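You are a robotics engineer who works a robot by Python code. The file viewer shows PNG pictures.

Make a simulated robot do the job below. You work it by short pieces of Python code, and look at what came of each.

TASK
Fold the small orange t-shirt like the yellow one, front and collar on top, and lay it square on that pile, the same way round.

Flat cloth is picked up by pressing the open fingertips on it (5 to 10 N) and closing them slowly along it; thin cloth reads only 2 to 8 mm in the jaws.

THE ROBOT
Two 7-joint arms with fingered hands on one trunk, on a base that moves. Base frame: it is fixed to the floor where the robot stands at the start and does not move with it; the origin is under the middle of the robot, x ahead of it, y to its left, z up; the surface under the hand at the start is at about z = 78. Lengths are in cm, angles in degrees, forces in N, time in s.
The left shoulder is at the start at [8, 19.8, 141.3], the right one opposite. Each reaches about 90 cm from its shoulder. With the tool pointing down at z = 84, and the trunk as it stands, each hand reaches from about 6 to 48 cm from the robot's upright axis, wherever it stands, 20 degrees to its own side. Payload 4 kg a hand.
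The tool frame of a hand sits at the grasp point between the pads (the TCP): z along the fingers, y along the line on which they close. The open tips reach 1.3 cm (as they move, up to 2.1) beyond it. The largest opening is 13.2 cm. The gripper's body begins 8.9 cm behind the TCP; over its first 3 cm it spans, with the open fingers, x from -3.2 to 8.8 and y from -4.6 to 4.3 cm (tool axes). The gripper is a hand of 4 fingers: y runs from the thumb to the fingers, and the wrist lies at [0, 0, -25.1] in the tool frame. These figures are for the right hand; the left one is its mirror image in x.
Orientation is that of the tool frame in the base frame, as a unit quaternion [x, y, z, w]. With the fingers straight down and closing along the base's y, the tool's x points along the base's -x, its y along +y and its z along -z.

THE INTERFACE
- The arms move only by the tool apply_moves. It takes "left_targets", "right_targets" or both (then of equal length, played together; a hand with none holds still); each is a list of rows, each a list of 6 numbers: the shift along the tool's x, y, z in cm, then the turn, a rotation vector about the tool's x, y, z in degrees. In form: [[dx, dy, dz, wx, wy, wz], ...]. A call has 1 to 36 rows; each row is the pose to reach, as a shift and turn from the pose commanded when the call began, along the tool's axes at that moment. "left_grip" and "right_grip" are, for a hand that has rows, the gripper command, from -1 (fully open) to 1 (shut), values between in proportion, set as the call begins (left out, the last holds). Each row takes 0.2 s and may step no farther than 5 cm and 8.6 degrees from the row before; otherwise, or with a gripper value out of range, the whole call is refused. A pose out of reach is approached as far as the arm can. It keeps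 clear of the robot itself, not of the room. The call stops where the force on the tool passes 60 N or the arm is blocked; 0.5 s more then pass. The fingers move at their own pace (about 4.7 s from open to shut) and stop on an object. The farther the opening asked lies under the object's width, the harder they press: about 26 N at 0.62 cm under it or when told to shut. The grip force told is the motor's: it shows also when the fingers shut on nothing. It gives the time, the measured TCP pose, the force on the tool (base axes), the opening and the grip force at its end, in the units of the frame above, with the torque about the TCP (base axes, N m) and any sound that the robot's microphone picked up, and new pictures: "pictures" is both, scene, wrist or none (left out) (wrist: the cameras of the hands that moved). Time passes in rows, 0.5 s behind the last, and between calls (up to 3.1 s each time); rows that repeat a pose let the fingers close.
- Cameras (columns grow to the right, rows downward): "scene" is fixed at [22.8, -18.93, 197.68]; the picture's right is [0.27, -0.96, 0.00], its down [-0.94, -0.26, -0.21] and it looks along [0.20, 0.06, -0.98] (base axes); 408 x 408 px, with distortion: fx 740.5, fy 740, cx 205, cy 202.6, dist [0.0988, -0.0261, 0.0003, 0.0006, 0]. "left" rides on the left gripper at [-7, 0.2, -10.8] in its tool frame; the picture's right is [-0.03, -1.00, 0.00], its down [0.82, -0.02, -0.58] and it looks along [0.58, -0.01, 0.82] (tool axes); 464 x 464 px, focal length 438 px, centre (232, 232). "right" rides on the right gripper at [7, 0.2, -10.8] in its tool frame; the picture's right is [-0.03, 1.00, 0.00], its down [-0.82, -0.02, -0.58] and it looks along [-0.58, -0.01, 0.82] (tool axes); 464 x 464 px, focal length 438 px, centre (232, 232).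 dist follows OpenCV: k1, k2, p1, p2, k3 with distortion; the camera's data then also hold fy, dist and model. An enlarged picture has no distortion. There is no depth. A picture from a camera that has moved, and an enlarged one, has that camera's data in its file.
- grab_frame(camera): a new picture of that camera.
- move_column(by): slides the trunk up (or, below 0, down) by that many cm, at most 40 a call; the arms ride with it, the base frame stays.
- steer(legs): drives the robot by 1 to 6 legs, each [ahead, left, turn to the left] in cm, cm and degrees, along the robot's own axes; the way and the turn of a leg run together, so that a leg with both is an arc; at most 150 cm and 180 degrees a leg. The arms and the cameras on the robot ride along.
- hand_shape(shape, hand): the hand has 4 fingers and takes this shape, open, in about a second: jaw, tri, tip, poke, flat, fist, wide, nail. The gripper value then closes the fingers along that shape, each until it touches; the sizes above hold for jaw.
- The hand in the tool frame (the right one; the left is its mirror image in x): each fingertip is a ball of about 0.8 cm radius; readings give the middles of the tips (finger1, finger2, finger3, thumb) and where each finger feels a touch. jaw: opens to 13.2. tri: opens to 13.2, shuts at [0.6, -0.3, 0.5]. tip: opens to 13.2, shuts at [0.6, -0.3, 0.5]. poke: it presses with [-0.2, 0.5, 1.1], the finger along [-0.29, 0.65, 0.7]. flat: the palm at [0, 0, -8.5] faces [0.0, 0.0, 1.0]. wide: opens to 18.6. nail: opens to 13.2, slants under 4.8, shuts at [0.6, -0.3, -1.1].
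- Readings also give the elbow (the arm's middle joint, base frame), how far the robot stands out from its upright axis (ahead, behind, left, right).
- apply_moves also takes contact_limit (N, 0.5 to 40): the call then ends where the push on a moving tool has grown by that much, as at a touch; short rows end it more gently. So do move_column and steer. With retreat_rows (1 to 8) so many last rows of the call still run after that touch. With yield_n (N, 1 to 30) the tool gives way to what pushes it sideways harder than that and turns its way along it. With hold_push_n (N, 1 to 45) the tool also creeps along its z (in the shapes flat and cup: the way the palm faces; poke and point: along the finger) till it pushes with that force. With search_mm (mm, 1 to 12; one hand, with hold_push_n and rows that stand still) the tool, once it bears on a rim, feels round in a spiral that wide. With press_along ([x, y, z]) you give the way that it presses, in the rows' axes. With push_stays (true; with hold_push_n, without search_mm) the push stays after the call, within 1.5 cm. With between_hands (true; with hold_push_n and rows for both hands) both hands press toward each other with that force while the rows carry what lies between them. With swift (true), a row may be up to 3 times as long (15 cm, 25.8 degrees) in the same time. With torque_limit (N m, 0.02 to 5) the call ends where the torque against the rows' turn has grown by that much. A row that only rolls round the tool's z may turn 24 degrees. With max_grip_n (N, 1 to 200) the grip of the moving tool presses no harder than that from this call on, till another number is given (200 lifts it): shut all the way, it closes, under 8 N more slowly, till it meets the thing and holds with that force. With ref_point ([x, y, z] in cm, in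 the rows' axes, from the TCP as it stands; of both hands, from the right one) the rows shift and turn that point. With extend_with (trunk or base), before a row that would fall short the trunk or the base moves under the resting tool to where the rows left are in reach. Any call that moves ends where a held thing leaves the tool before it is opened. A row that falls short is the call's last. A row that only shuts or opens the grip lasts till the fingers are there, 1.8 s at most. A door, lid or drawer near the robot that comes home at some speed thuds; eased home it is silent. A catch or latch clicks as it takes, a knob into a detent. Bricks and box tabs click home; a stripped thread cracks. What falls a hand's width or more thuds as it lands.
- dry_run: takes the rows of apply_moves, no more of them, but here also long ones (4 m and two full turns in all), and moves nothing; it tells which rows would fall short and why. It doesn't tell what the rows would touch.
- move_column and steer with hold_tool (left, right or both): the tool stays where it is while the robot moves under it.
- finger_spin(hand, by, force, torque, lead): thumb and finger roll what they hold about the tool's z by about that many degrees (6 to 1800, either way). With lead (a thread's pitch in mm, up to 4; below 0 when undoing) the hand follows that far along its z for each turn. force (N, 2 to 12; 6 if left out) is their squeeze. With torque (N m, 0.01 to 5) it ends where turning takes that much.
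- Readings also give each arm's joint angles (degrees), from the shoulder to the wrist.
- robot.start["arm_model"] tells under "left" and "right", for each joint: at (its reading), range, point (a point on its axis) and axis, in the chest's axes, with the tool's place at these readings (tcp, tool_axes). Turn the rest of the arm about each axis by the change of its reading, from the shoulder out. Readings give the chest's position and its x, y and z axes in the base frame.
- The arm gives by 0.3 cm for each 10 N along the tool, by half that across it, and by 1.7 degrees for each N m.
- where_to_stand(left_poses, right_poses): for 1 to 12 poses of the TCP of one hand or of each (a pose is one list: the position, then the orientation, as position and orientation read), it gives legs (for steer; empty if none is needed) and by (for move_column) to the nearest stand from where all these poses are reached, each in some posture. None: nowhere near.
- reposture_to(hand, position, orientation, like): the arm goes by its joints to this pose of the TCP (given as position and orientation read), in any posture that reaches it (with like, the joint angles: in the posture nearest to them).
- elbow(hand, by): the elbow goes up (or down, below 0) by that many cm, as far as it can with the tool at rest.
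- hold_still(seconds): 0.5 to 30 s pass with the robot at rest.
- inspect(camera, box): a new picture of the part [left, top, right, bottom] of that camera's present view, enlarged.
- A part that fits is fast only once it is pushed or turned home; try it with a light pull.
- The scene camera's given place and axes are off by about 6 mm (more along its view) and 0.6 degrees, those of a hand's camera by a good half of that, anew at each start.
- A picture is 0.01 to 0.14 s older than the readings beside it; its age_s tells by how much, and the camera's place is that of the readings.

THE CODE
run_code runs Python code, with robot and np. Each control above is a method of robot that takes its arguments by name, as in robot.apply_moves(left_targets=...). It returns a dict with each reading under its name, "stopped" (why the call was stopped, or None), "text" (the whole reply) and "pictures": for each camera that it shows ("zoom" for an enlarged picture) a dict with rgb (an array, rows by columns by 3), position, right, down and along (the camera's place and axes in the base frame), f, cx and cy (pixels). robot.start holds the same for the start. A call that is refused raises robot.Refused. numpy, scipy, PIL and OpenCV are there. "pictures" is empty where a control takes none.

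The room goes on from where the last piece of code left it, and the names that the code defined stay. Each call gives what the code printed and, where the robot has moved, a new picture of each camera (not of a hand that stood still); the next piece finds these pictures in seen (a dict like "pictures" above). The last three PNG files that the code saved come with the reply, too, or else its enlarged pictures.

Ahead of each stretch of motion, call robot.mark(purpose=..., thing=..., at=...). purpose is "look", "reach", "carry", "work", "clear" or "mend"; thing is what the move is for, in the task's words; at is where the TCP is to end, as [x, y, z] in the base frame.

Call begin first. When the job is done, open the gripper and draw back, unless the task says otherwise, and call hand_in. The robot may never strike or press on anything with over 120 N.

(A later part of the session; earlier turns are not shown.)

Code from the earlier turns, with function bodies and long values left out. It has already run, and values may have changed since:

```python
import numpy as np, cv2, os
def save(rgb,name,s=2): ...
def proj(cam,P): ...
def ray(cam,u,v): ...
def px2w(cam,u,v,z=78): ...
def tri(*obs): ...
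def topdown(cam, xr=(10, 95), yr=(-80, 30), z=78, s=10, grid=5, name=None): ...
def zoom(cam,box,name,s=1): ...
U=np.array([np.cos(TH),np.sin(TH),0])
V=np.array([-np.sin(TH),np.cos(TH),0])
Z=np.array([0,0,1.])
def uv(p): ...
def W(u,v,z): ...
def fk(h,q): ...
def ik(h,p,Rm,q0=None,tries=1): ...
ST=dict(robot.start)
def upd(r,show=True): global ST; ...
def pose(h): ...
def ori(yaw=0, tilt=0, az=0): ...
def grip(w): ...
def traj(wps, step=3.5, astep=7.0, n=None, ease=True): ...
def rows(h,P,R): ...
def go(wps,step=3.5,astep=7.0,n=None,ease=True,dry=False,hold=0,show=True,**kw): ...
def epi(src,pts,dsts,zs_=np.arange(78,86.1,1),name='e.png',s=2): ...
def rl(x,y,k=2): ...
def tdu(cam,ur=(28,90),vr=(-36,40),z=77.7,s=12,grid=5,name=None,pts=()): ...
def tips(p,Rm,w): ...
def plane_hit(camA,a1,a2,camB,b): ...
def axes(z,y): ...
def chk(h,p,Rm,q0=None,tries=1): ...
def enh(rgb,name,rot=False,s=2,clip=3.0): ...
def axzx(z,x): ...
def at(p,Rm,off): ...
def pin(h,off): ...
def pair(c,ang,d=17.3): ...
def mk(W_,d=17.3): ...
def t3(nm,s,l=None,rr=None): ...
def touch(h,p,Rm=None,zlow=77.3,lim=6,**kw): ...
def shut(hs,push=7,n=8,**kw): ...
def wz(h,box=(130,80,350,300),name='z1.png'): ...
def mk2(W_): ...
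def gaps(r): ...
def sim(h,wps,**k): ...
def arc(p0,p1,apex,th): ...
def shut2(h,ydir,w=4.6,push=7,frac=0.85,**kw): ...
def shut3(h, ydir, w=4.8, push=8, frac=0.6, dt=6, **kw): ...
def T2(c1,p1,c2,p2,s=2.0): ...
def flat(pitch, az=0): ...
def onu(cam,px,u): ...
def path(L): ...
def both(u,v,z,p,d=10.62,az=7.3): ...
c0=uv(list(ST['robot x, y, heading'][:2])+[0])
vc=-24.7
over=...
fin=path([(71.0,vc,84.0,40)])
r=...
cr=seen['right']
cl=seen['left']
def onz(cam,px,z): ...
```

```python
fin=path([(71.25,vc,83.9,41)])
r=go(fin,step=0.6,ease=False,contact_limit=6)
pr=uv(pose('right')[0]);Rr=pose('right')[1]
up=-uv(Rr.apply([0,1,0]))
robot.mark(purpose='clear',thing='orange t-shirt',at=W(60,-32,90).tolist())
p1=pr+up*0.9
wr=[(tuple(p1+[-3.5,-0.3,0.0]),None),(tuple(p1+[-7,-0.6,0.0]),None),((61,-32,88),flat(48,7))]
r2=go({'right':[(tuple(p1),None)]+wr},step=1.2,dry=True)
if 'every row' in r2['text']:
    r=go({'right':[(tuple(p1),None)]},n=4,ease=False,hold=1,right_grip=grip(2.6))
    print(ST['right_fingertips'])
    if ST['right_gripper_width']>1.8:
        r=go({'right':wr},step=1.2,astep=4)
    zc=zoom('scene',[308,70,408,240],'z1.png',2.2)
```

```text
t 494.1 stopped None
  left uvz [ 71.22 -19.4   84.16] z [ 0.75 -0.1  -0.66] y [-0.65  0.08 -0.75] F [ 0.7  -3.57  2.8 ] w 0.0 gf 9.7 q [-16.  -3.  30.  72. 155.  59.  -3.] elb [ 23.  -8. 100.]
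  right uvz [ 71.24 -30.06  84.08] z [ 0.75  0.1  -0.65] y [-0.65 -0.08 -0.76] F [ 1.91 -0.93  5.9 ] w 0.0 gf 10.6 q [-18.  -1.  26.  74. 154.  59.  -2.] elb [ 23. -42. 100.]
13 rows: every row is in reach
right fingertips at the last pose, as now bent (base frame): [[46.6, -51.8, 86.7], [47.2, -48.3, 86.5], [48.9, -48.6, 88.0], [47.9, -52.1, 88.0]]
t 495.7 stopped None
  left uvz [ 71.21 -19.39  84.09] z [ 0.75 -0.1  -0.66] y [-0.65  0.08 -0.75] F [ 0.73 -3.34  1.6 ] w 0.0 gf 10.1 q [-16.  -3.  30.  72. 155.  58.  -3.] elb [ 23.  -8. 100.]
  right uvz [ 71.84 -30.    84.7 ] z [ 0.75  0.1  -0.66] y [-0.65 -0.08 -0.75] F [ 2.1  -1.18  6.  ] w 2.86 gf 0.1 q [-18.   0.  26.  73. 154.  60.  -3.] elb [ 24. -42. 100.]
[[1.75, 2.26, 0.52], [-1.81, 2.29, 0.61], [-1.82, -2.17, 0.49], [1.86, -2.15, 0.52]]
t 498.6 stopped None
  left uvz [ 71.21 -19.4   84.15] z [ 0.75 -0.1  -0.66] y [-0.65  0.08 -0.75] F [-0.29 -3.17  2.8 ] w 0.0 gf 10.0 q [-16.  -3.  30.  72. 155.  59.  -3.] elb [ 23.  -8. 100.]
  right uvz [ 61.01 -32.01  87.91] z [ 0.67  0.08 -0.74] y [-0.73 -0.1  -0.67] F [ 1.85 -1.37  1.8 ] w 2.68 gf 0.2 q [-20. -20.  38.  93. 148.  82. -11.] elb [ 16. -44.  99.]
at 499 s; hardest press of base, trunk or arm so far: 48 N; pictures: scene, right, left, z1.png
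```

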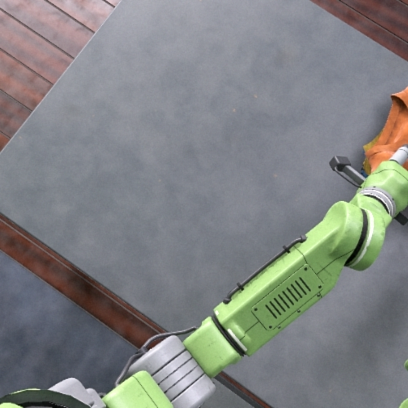

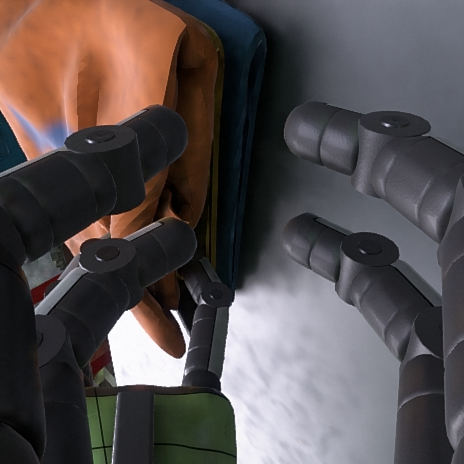

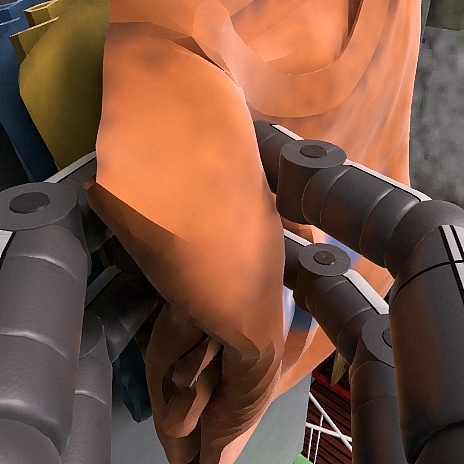

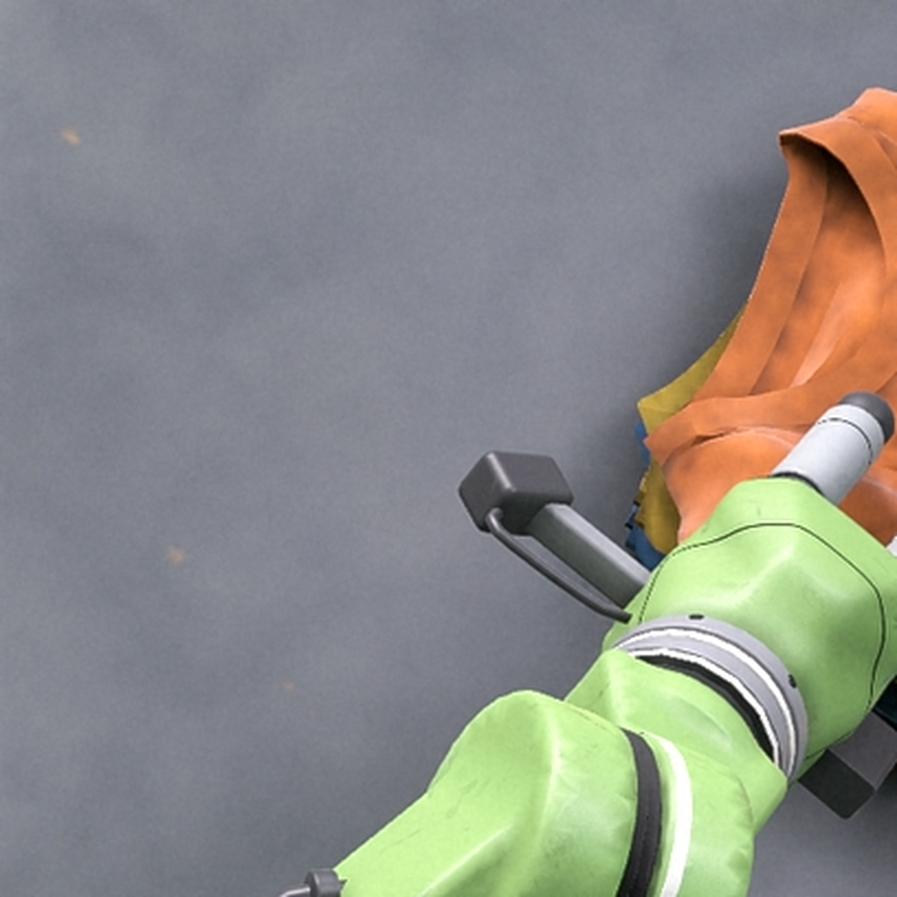

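```python
pl=uv(pose('left')[0]);Rl=pose('left')[1]
up=-uv(Rl.apply([0,1,0]));p1=pl+up*1.0+[-0.5,0,0.5]
wl=[(tuple(p1+[-3.5,0.3,0.0]),None),(tuple(p1+[-7,0.6,0.0]),None)]
robot.mark(purpose='clear',thing='orange t-shirt',at=W(60,-8,100).tolist())
r=go({'left':[(tuple(p1),None)]},n=4,ease=False,hold=1,left_grip=grip(2.6))
print(ST['left_fingertips'])
if ST['left_gripper_width']>1.8:
    r=go({'left':wl},step=1.2,astep=4)
    zc=zoom('scene',[308,70,408,240],'z1.png',2.2)
    zoom('left',[0,0,464,464],'z2.png',2)
    zoom('right',[0,0,464,464],'z3.png',2)
```

```text
t 500.0 stopped None
  left uvz [ 71.37 -19.44  85.18] z [ 0.75 -0.09 -0.66] y [-0.65  0.08 -0.75] F [ 0.85 -2.46 -2.4 ] w 2.84 gf 0.1 q [-16.  -3.  31.  72. 154.  61.  -4.] elb [ 23.  -8. 100.]
  right uvz [ 61.02 -31.99  87.9 ] z [ 0.67  0.08 -0.74] y [-0.73 -0.1  -0.67] F [ 1.85 -1.37  1.7 ] w 2.68 gf 0.0 q [-20. -20.  38.  93. 148.  82. -11.] elb [ 16. -44.  99.]
[[-1.76, 2.07, 0.59], [1.83, 2.23, 0.56], [1.86, -2.02, 0.54], [-1.93, -2.12, 0.62]]
t 501.8 stopped None
  left uvz [ 64.34 -18.89  85.39] z [ 0.75 -0.09 -0.66] y [-0.65  0.08 -0.75] F [ 1.56 -1.47 -0.9 ] w 2.71 gf 0.0 q [-19. -18.  35.  85. 151.  64.  -3.] elb [17. -6. 99.]
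  right uvz [ 61.02 -31.99  87.89] z [ 0.67  0.08 -0.74] y [-0.73 -0.1  -0.67] F [ 1.69 -1.53  1.7 ] w 2.68 gf 0.1 q [-20. -20.  38.  93. 148.  82. -11.] elb [ 16. -44.  99.]
at 502 s; hardest press of base, trunk or arm so far: 48 N; pictures: scene, left, z1.png, z2.png, z3.png
```

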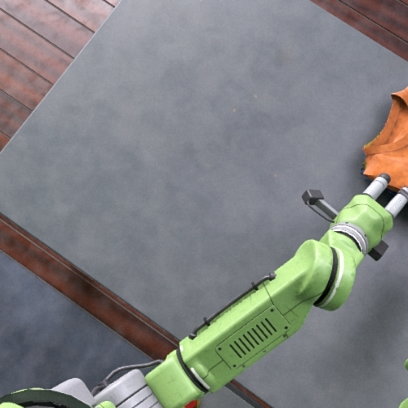

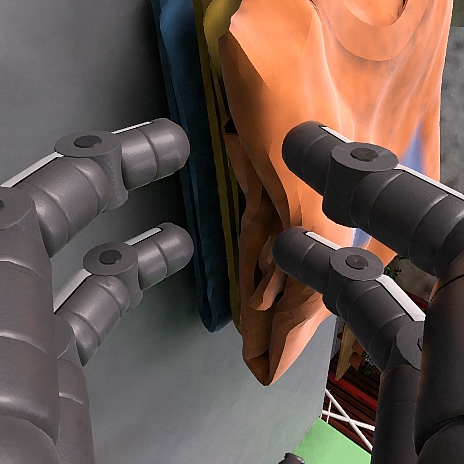

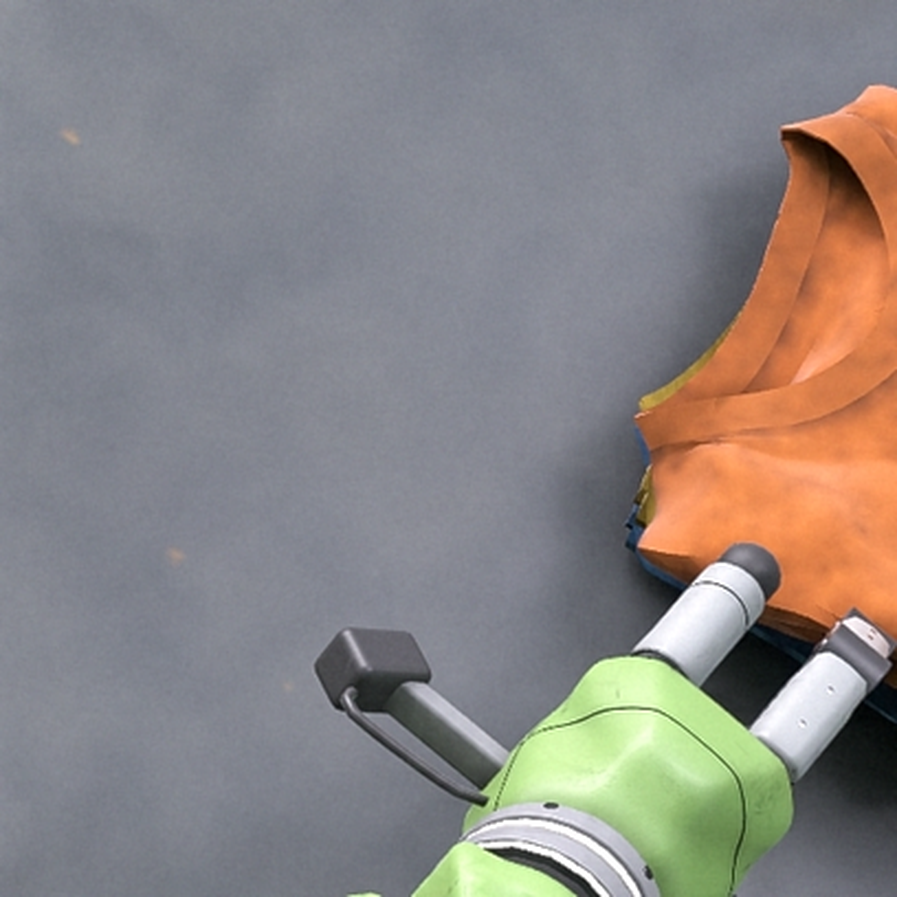

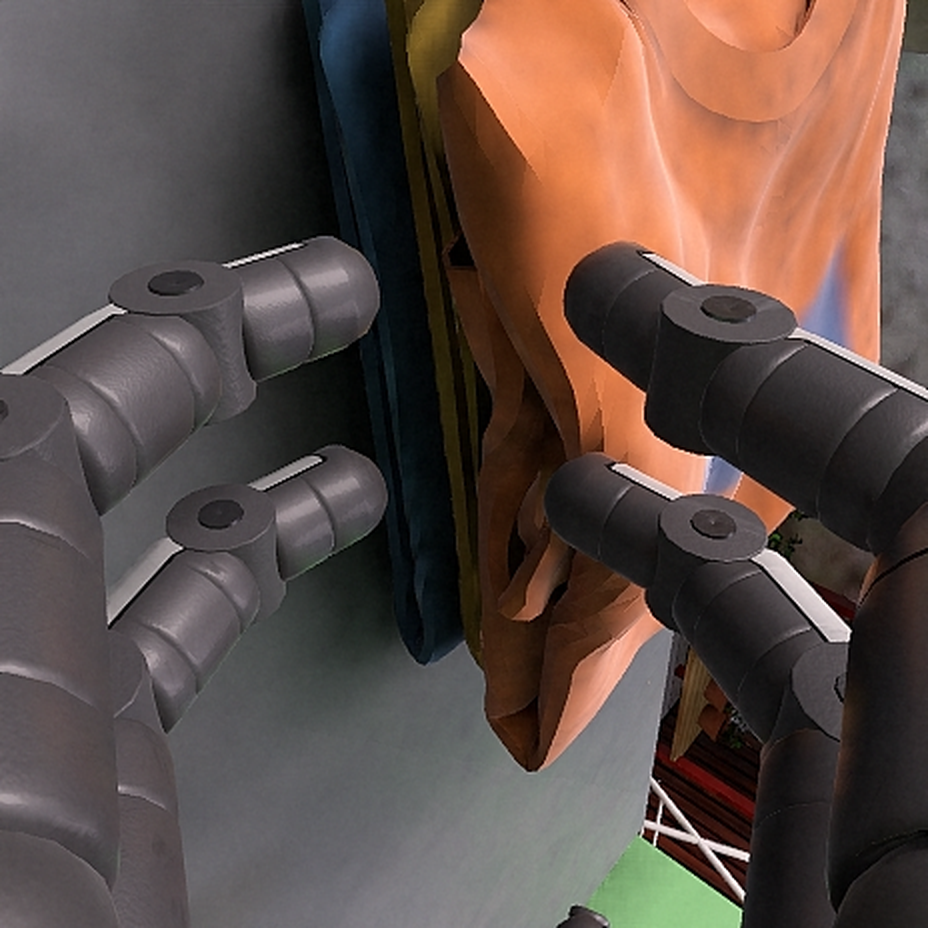

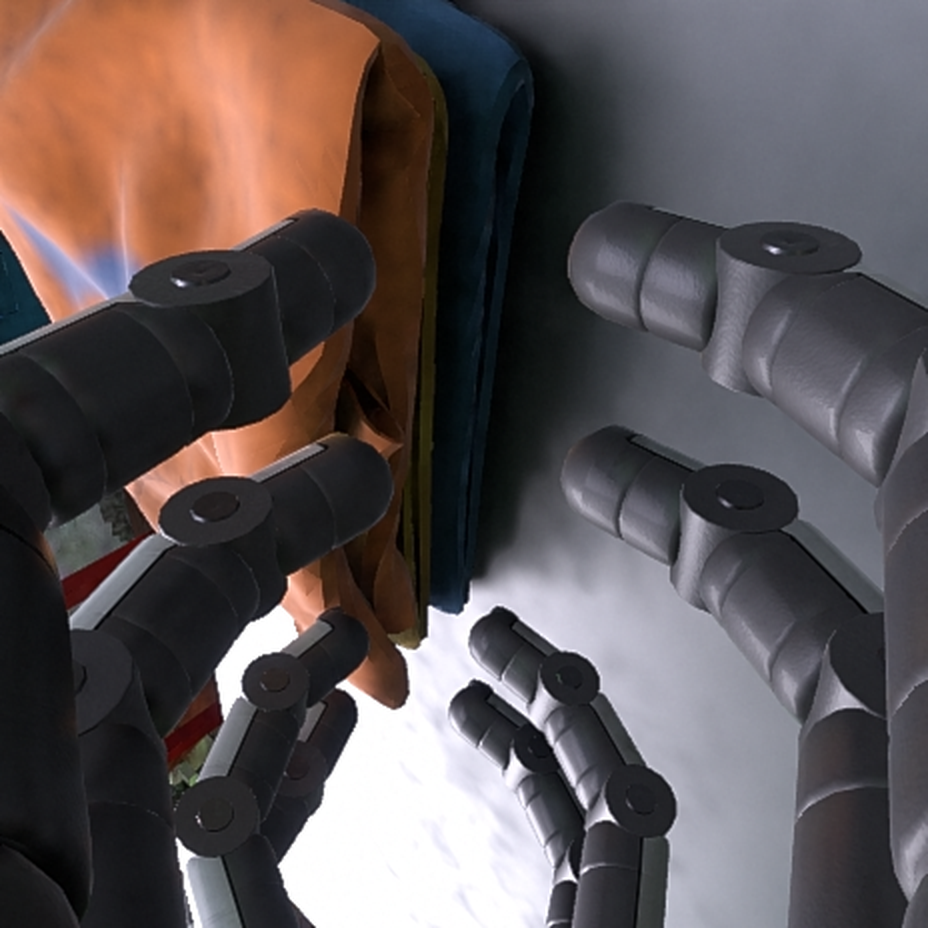

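```python
wr=[((60,-34,93),ori(72,28,10)),((61,-36,97),ori(52,12,20))]
wl=[((61,-15,92),ori(108,30,-10)),((61,-10.5,97),ori(128,12,-20))]
r=go({'left':wl,'right':wr},step=2.5,dry=True)
if 'every row' in r['text']:
    r=go({'left':wl,'right':wr},step=2.5,astep=5,left_grip=-1,right_grip=-1)
    zl=zoom('left',[0,0,464,464],'z1.png',2)
    zr=zoom('right',[0,0,464,464],'z2.png',2)
    zc=zoom('scene',[308,70,408,240],'z3.png',2.2)
```

```text
10 rows: every row is in reach
left fingertips at the last pose, as now bent (base frame): [[51.8, -28.9, 96.0], [52.9, -32.2, 96.5], [56.8, -30.8, 97.1], [55.7, -27.4, 96.5]]
right fingertips at the last pose, as now bent (base frame): [[43.4, -53.1, 95.9], [46.4, -51.2, 96.5], [48.6, -54.7, 97.0], [45.7, -56.6, 96.4]]
t 505.1 stopped None
  left uvz [ 60.99 -10.57  96.99] z [ 0.2  -0.07 -0.98] y [-0.78 -0.62 -0.11] F [ 0.33 -1.58 -1.7 ] w 13.2 gf 0.0 q [ -4.  -5.  65.  63. 126. 145. -13.] elb [ 28.  -7. 108.]
  right uvz [ 60.98 -35.98  96.97] z [ 0.19  0.07 -0.98] y [-0.77  0.62 -0.11] F [0.22 0.29 1.  ] w 13.2 gf 0.0 q [-10.  -2.  61.  65. 123. 147. -10.] elb [ 29. -42. 108.]
at 505 s; hardest press of base, trunk or arm so far: 48 N; pictures: scene, right, left, z1.png, z2.png, z3.png
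```

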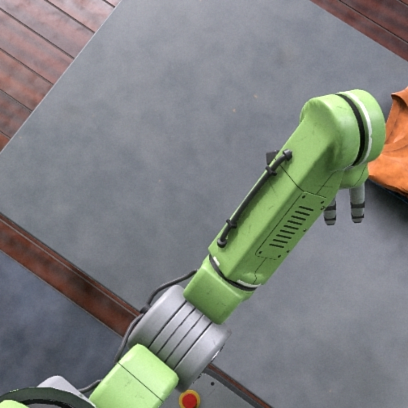

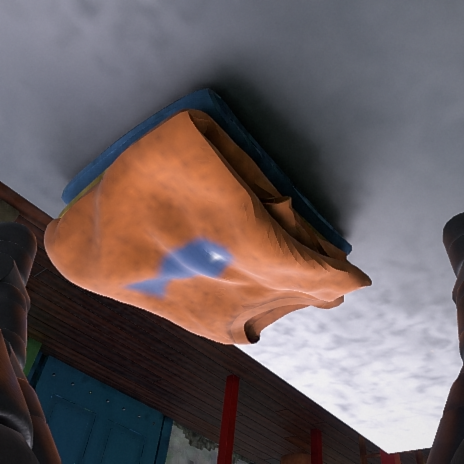

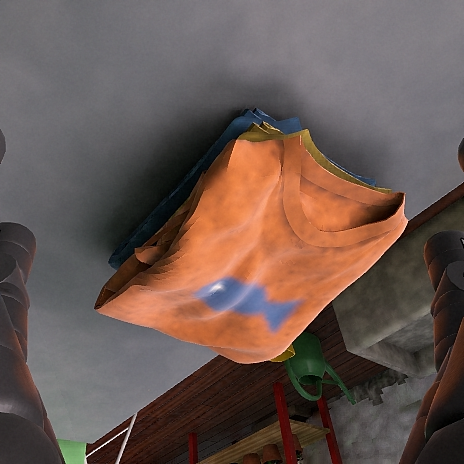

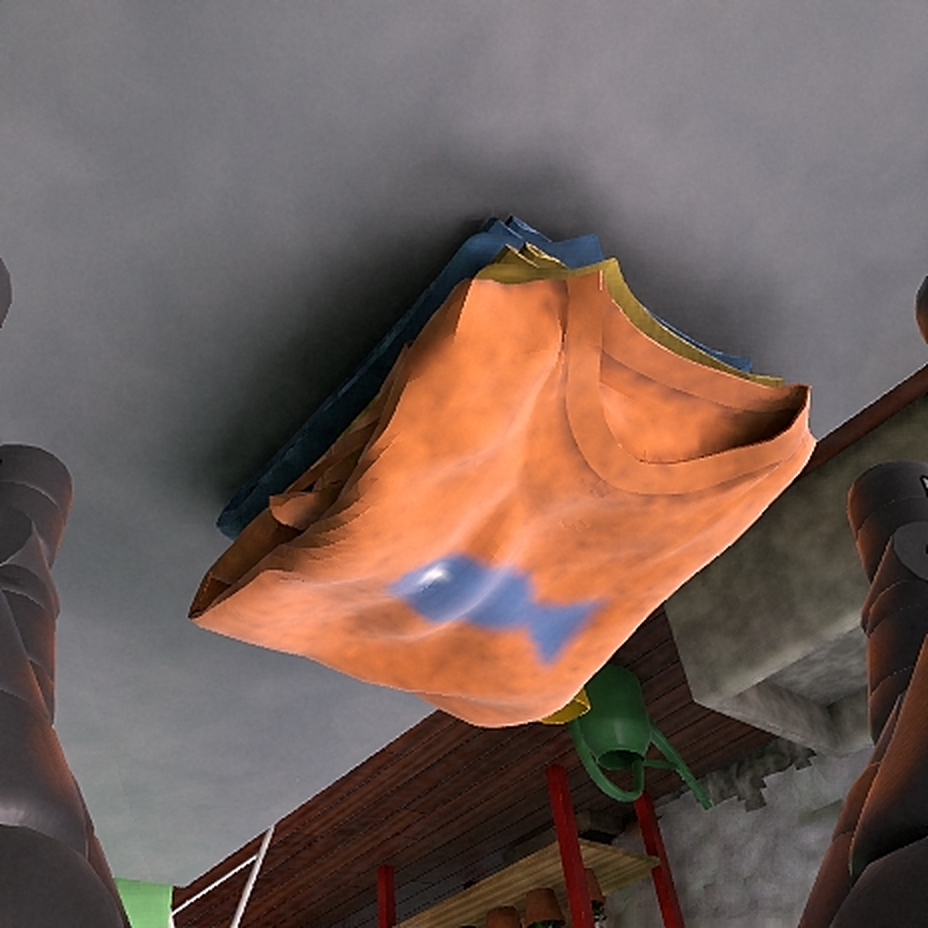

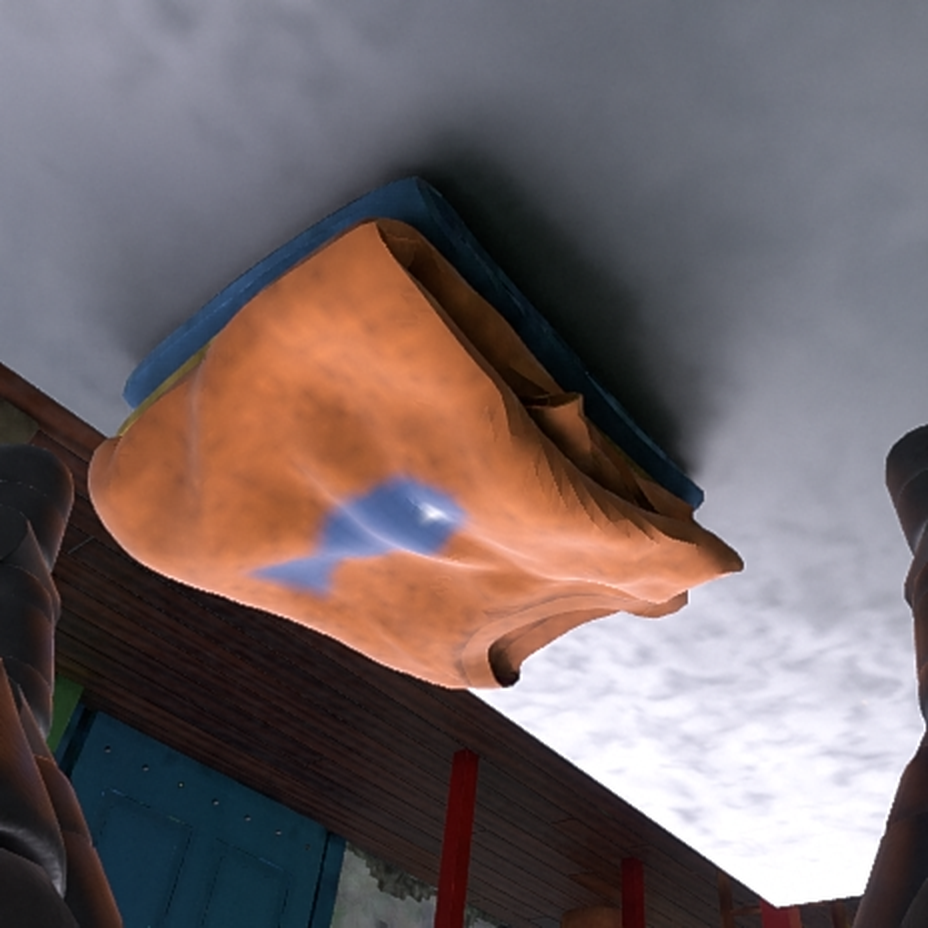

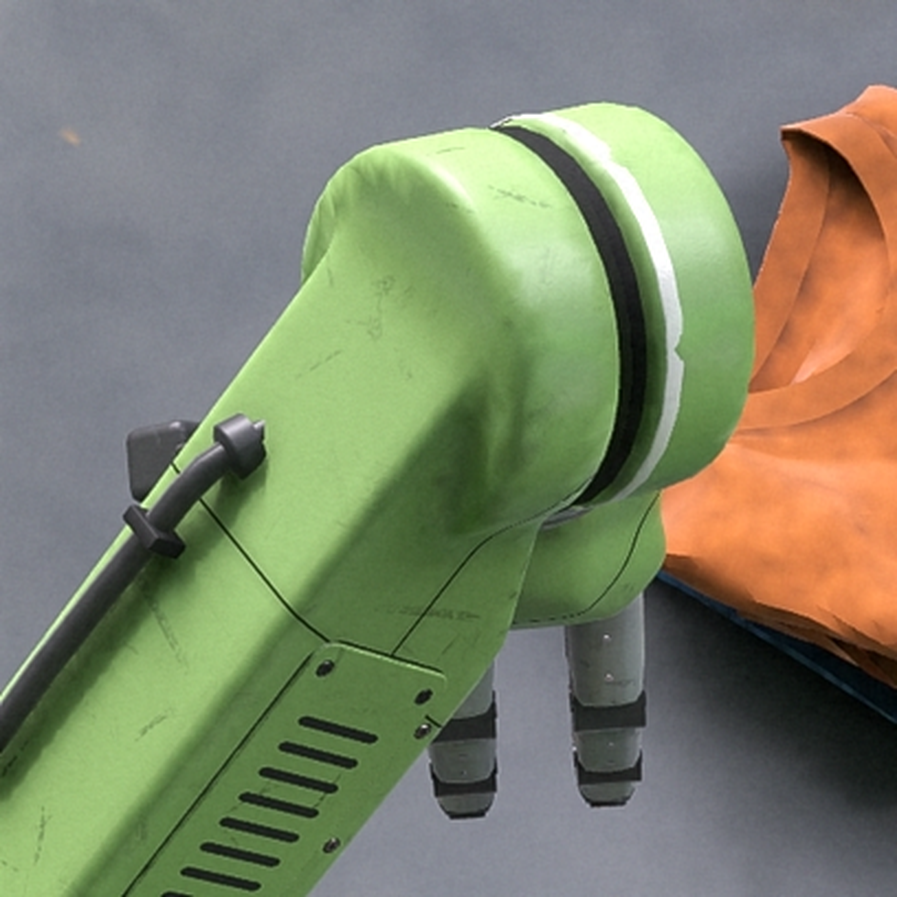

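```python
for nm,a,b in [('orange near fold corner',(191,616),(376,222)),('orange near shoulder',(473,278),(743,567)),('orange near collar tip',(600,270),(688,592)),('orange far collar tip',(808,386),(518,678)),('orange far fold corner',(505,722),(92,480)),('eye',(433,575),(430,513)),('tail far',(548,660),(250,575)),('sleeve tip',(270,497),(580,394)),('blue near fold corner',(218,525),(417,178)),('blue near hem corner',(492,218),(703,497))]:
    print(nm,T2(zl,a,zr,b))
print('yellow near collar tip',onz(zl,(615/2,258/2),81.3),'far',onz(zl,(782/2,380/2),81.3))
print('blue far fold corner',onz(zr,(125/2,392/2),79))
tdu(zl,(60,92),(-42,-6),z=83.3,s=24,grid=2,name='t1.png');tdu(zr,(60,92),(-42,-6),z=83.3,s=24,grid=2,name='t2.png')
```

```text
orange near fold corner (array([ 67.5, -34.9,  83.2]), 0.36)
orange near shoulder (array([ 66.3, -14.5,  83.3]), 0.29)
orange near collar tip (array([ 70.1, -12.3,  81.9]), 0.46)
orange far collar tip (array([ 80.6, -11. ,  82.2]), 0.18)
orange far fold corner (array([ 84.8, -33.7,  84. ]), 0.53)
eye (array([ 73.4, -25.4,  84.9]), 0.19)
tail far (array([ 81.7, -27.1,  85.4]), 0.03)
sleeve tip (array([ 66.2, -26.1,  83.6]), 0.3)
blue near fold corner (array([ 67.7, -33.8,  78.7]), 0.4)
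blue near hem corner (array([ 67.7, -14.3,  78.5]), 0.27)
yellow near collar tip [ 71.1 -11.9  81.3] far [ 80.7 -11.7  81.3]
blue far fold corner [ 84.2 -34.4  79. ]
at 505 s; hardest press of base, trunk or arm so far: 48 N; pictures: t1.png, t2.png
```

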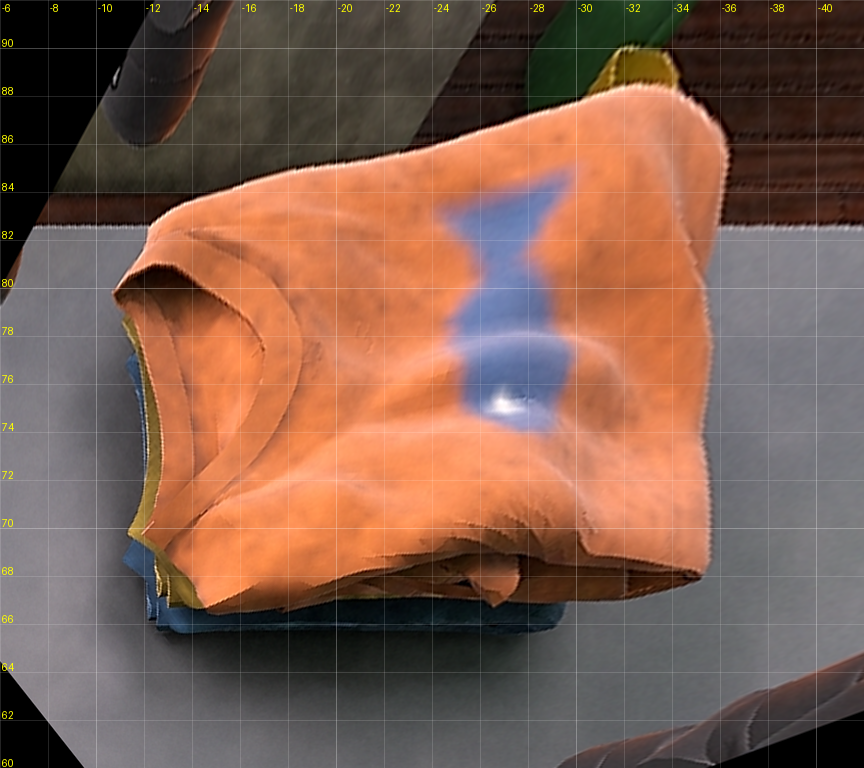

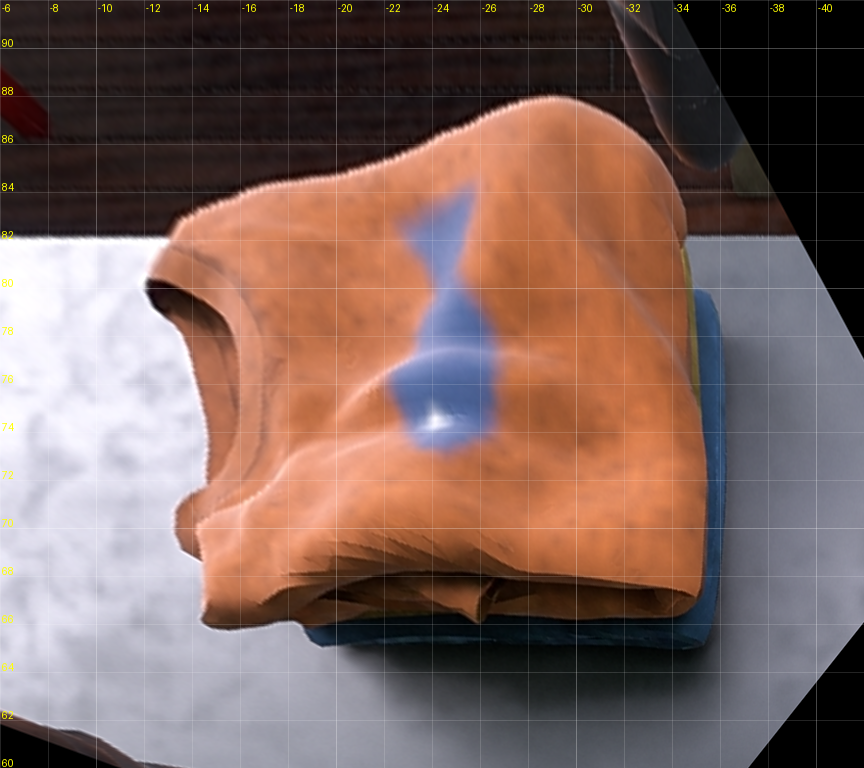

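```python
import cv2
from scipy.ndimage import gaussian_filter,map_coordinates
zl2=zoom('left',[80,100,420,400],'z1.png',2);zr2=zoom('right',[35,70,385,370],'z2.png',2)
def samp(cam,P):
    d=P-np.array(cam['position']);zz=d@np.array(cam['along'])
    x=d@np.array(cam['right'])/zz*cam['f']+cam['cx'];y=d@np.array(cam['down'])/zz*cam['f']+cam['cy']
    g=cam['rgb'].astype(float);g=np.log(g[...,0]+g[...,1]+10)
    return map_coordinates(g,[y-0.5,x-0.5],order=1,mode='nearest')
us=np.arange(66,87,0.1);vs=np.arange(-36,-10,0.1);UU,VV=np.meshgrid(us,vs,indexing='ij')
zs=np.arange(81.5,88,0.1);S=[]
for z_ in zs:
    P=UU[...,None]*U+VV[...,None]*V+z_*Z
    a=samp(zl2,P);b=samp(zr2,P)
    a=gaussian_filter(a,1.5)-gaussian_filter(a,6);b=gaussian_filter(b,1.5)-gaussian_filter(b,6)
    s=gaussian_filter(a*b,10)/np.sqrt(gaussian_filter(a*a,10)*gaussian_filter(b*b,10)+1e-12);S.append(s)
S=np.array(S);H=zs[S.argmax(0)];Cf=S.max(0)
print('v:',vs[20::20].round(0)[::-1])
for i in range(190,10,-20): print(round(us[i]),' '.join(('%.1f'%H[i,j] if Cf[i,j]>0.55 else '  . ') for j in range(20,len(vs),20)[::-1]))
zoom('left',[250,310,340,400],'z3.png',1.5)
```

```text
v: [-12. -14. -16. -18. -20. -22. -24. -26. -28. -30. -32. -34.]
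85 82.6 82.6 82.6 82.1 81.9 83.0 83.7 84.2 84.5 84.4   .    . 
83   .  82.7 82.8 82.8 82.8 83.2 83.7 84.2 84.7   .    .    . 
81   .    .    .    .    .    .    .  84.9 85.1   .    .    . 
79   .    .  83.9   .    .    .    .  85.0 85.2   .    .    . 
77   .    .  84.0   .    .  83.9 83.9   .    .    .    .  83.7
75   .    .    .    .  84.0 83.9 83.7   .    .    .    .  83.4
73   .    .    .    .    .    .  83.7   .  86.1   .    .  83.3
71   .    .    .    .    .  83.1   .    .    .    .    .  83.4
69   .    .  82.6   .  84.8   .    .    .  86.6   .    .    .
at 505 s; hardest press of base, trunk or arm so far: 48 N; pictures: z1.png, z2.png, z3.png
```

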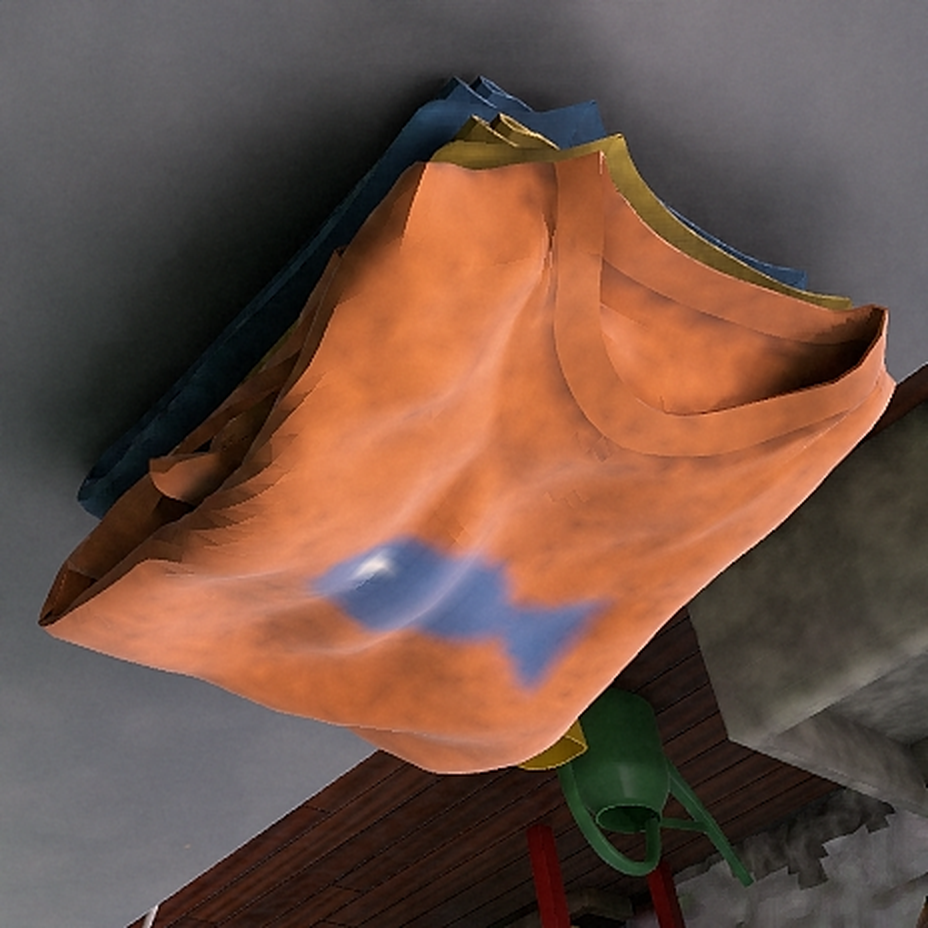

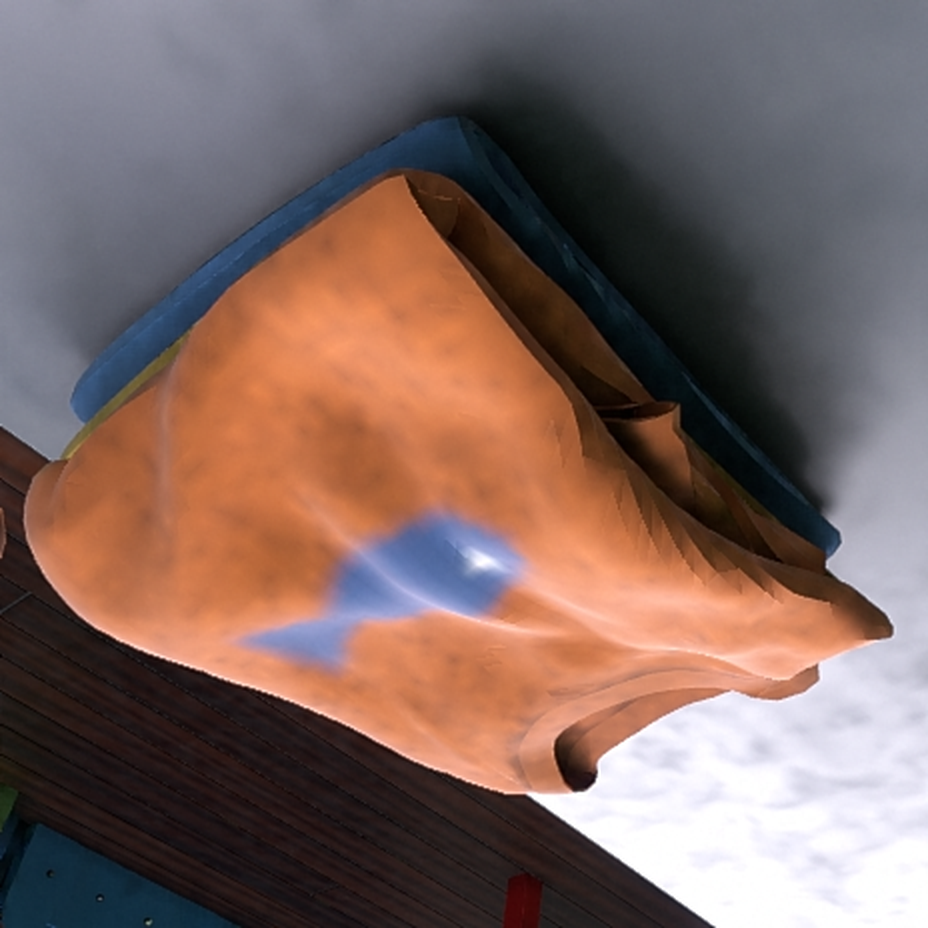

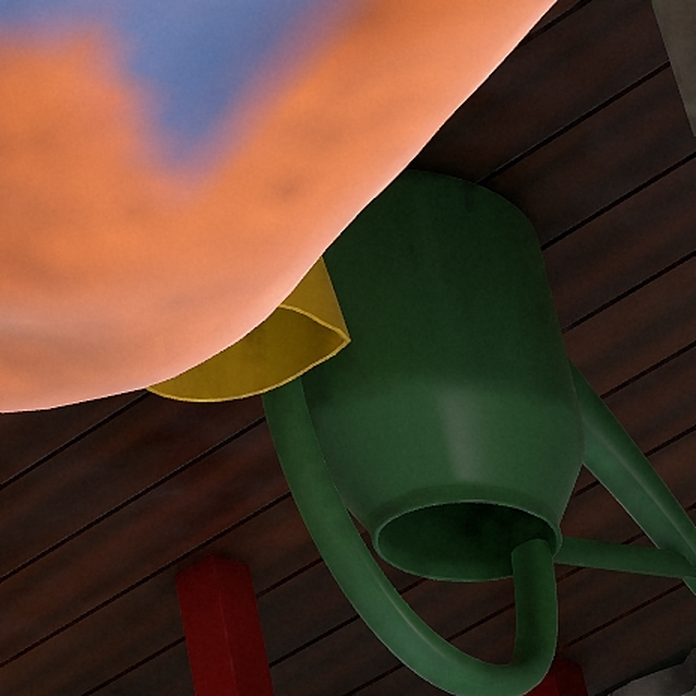

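Request:
hand_in()

```text
Handed in.
```

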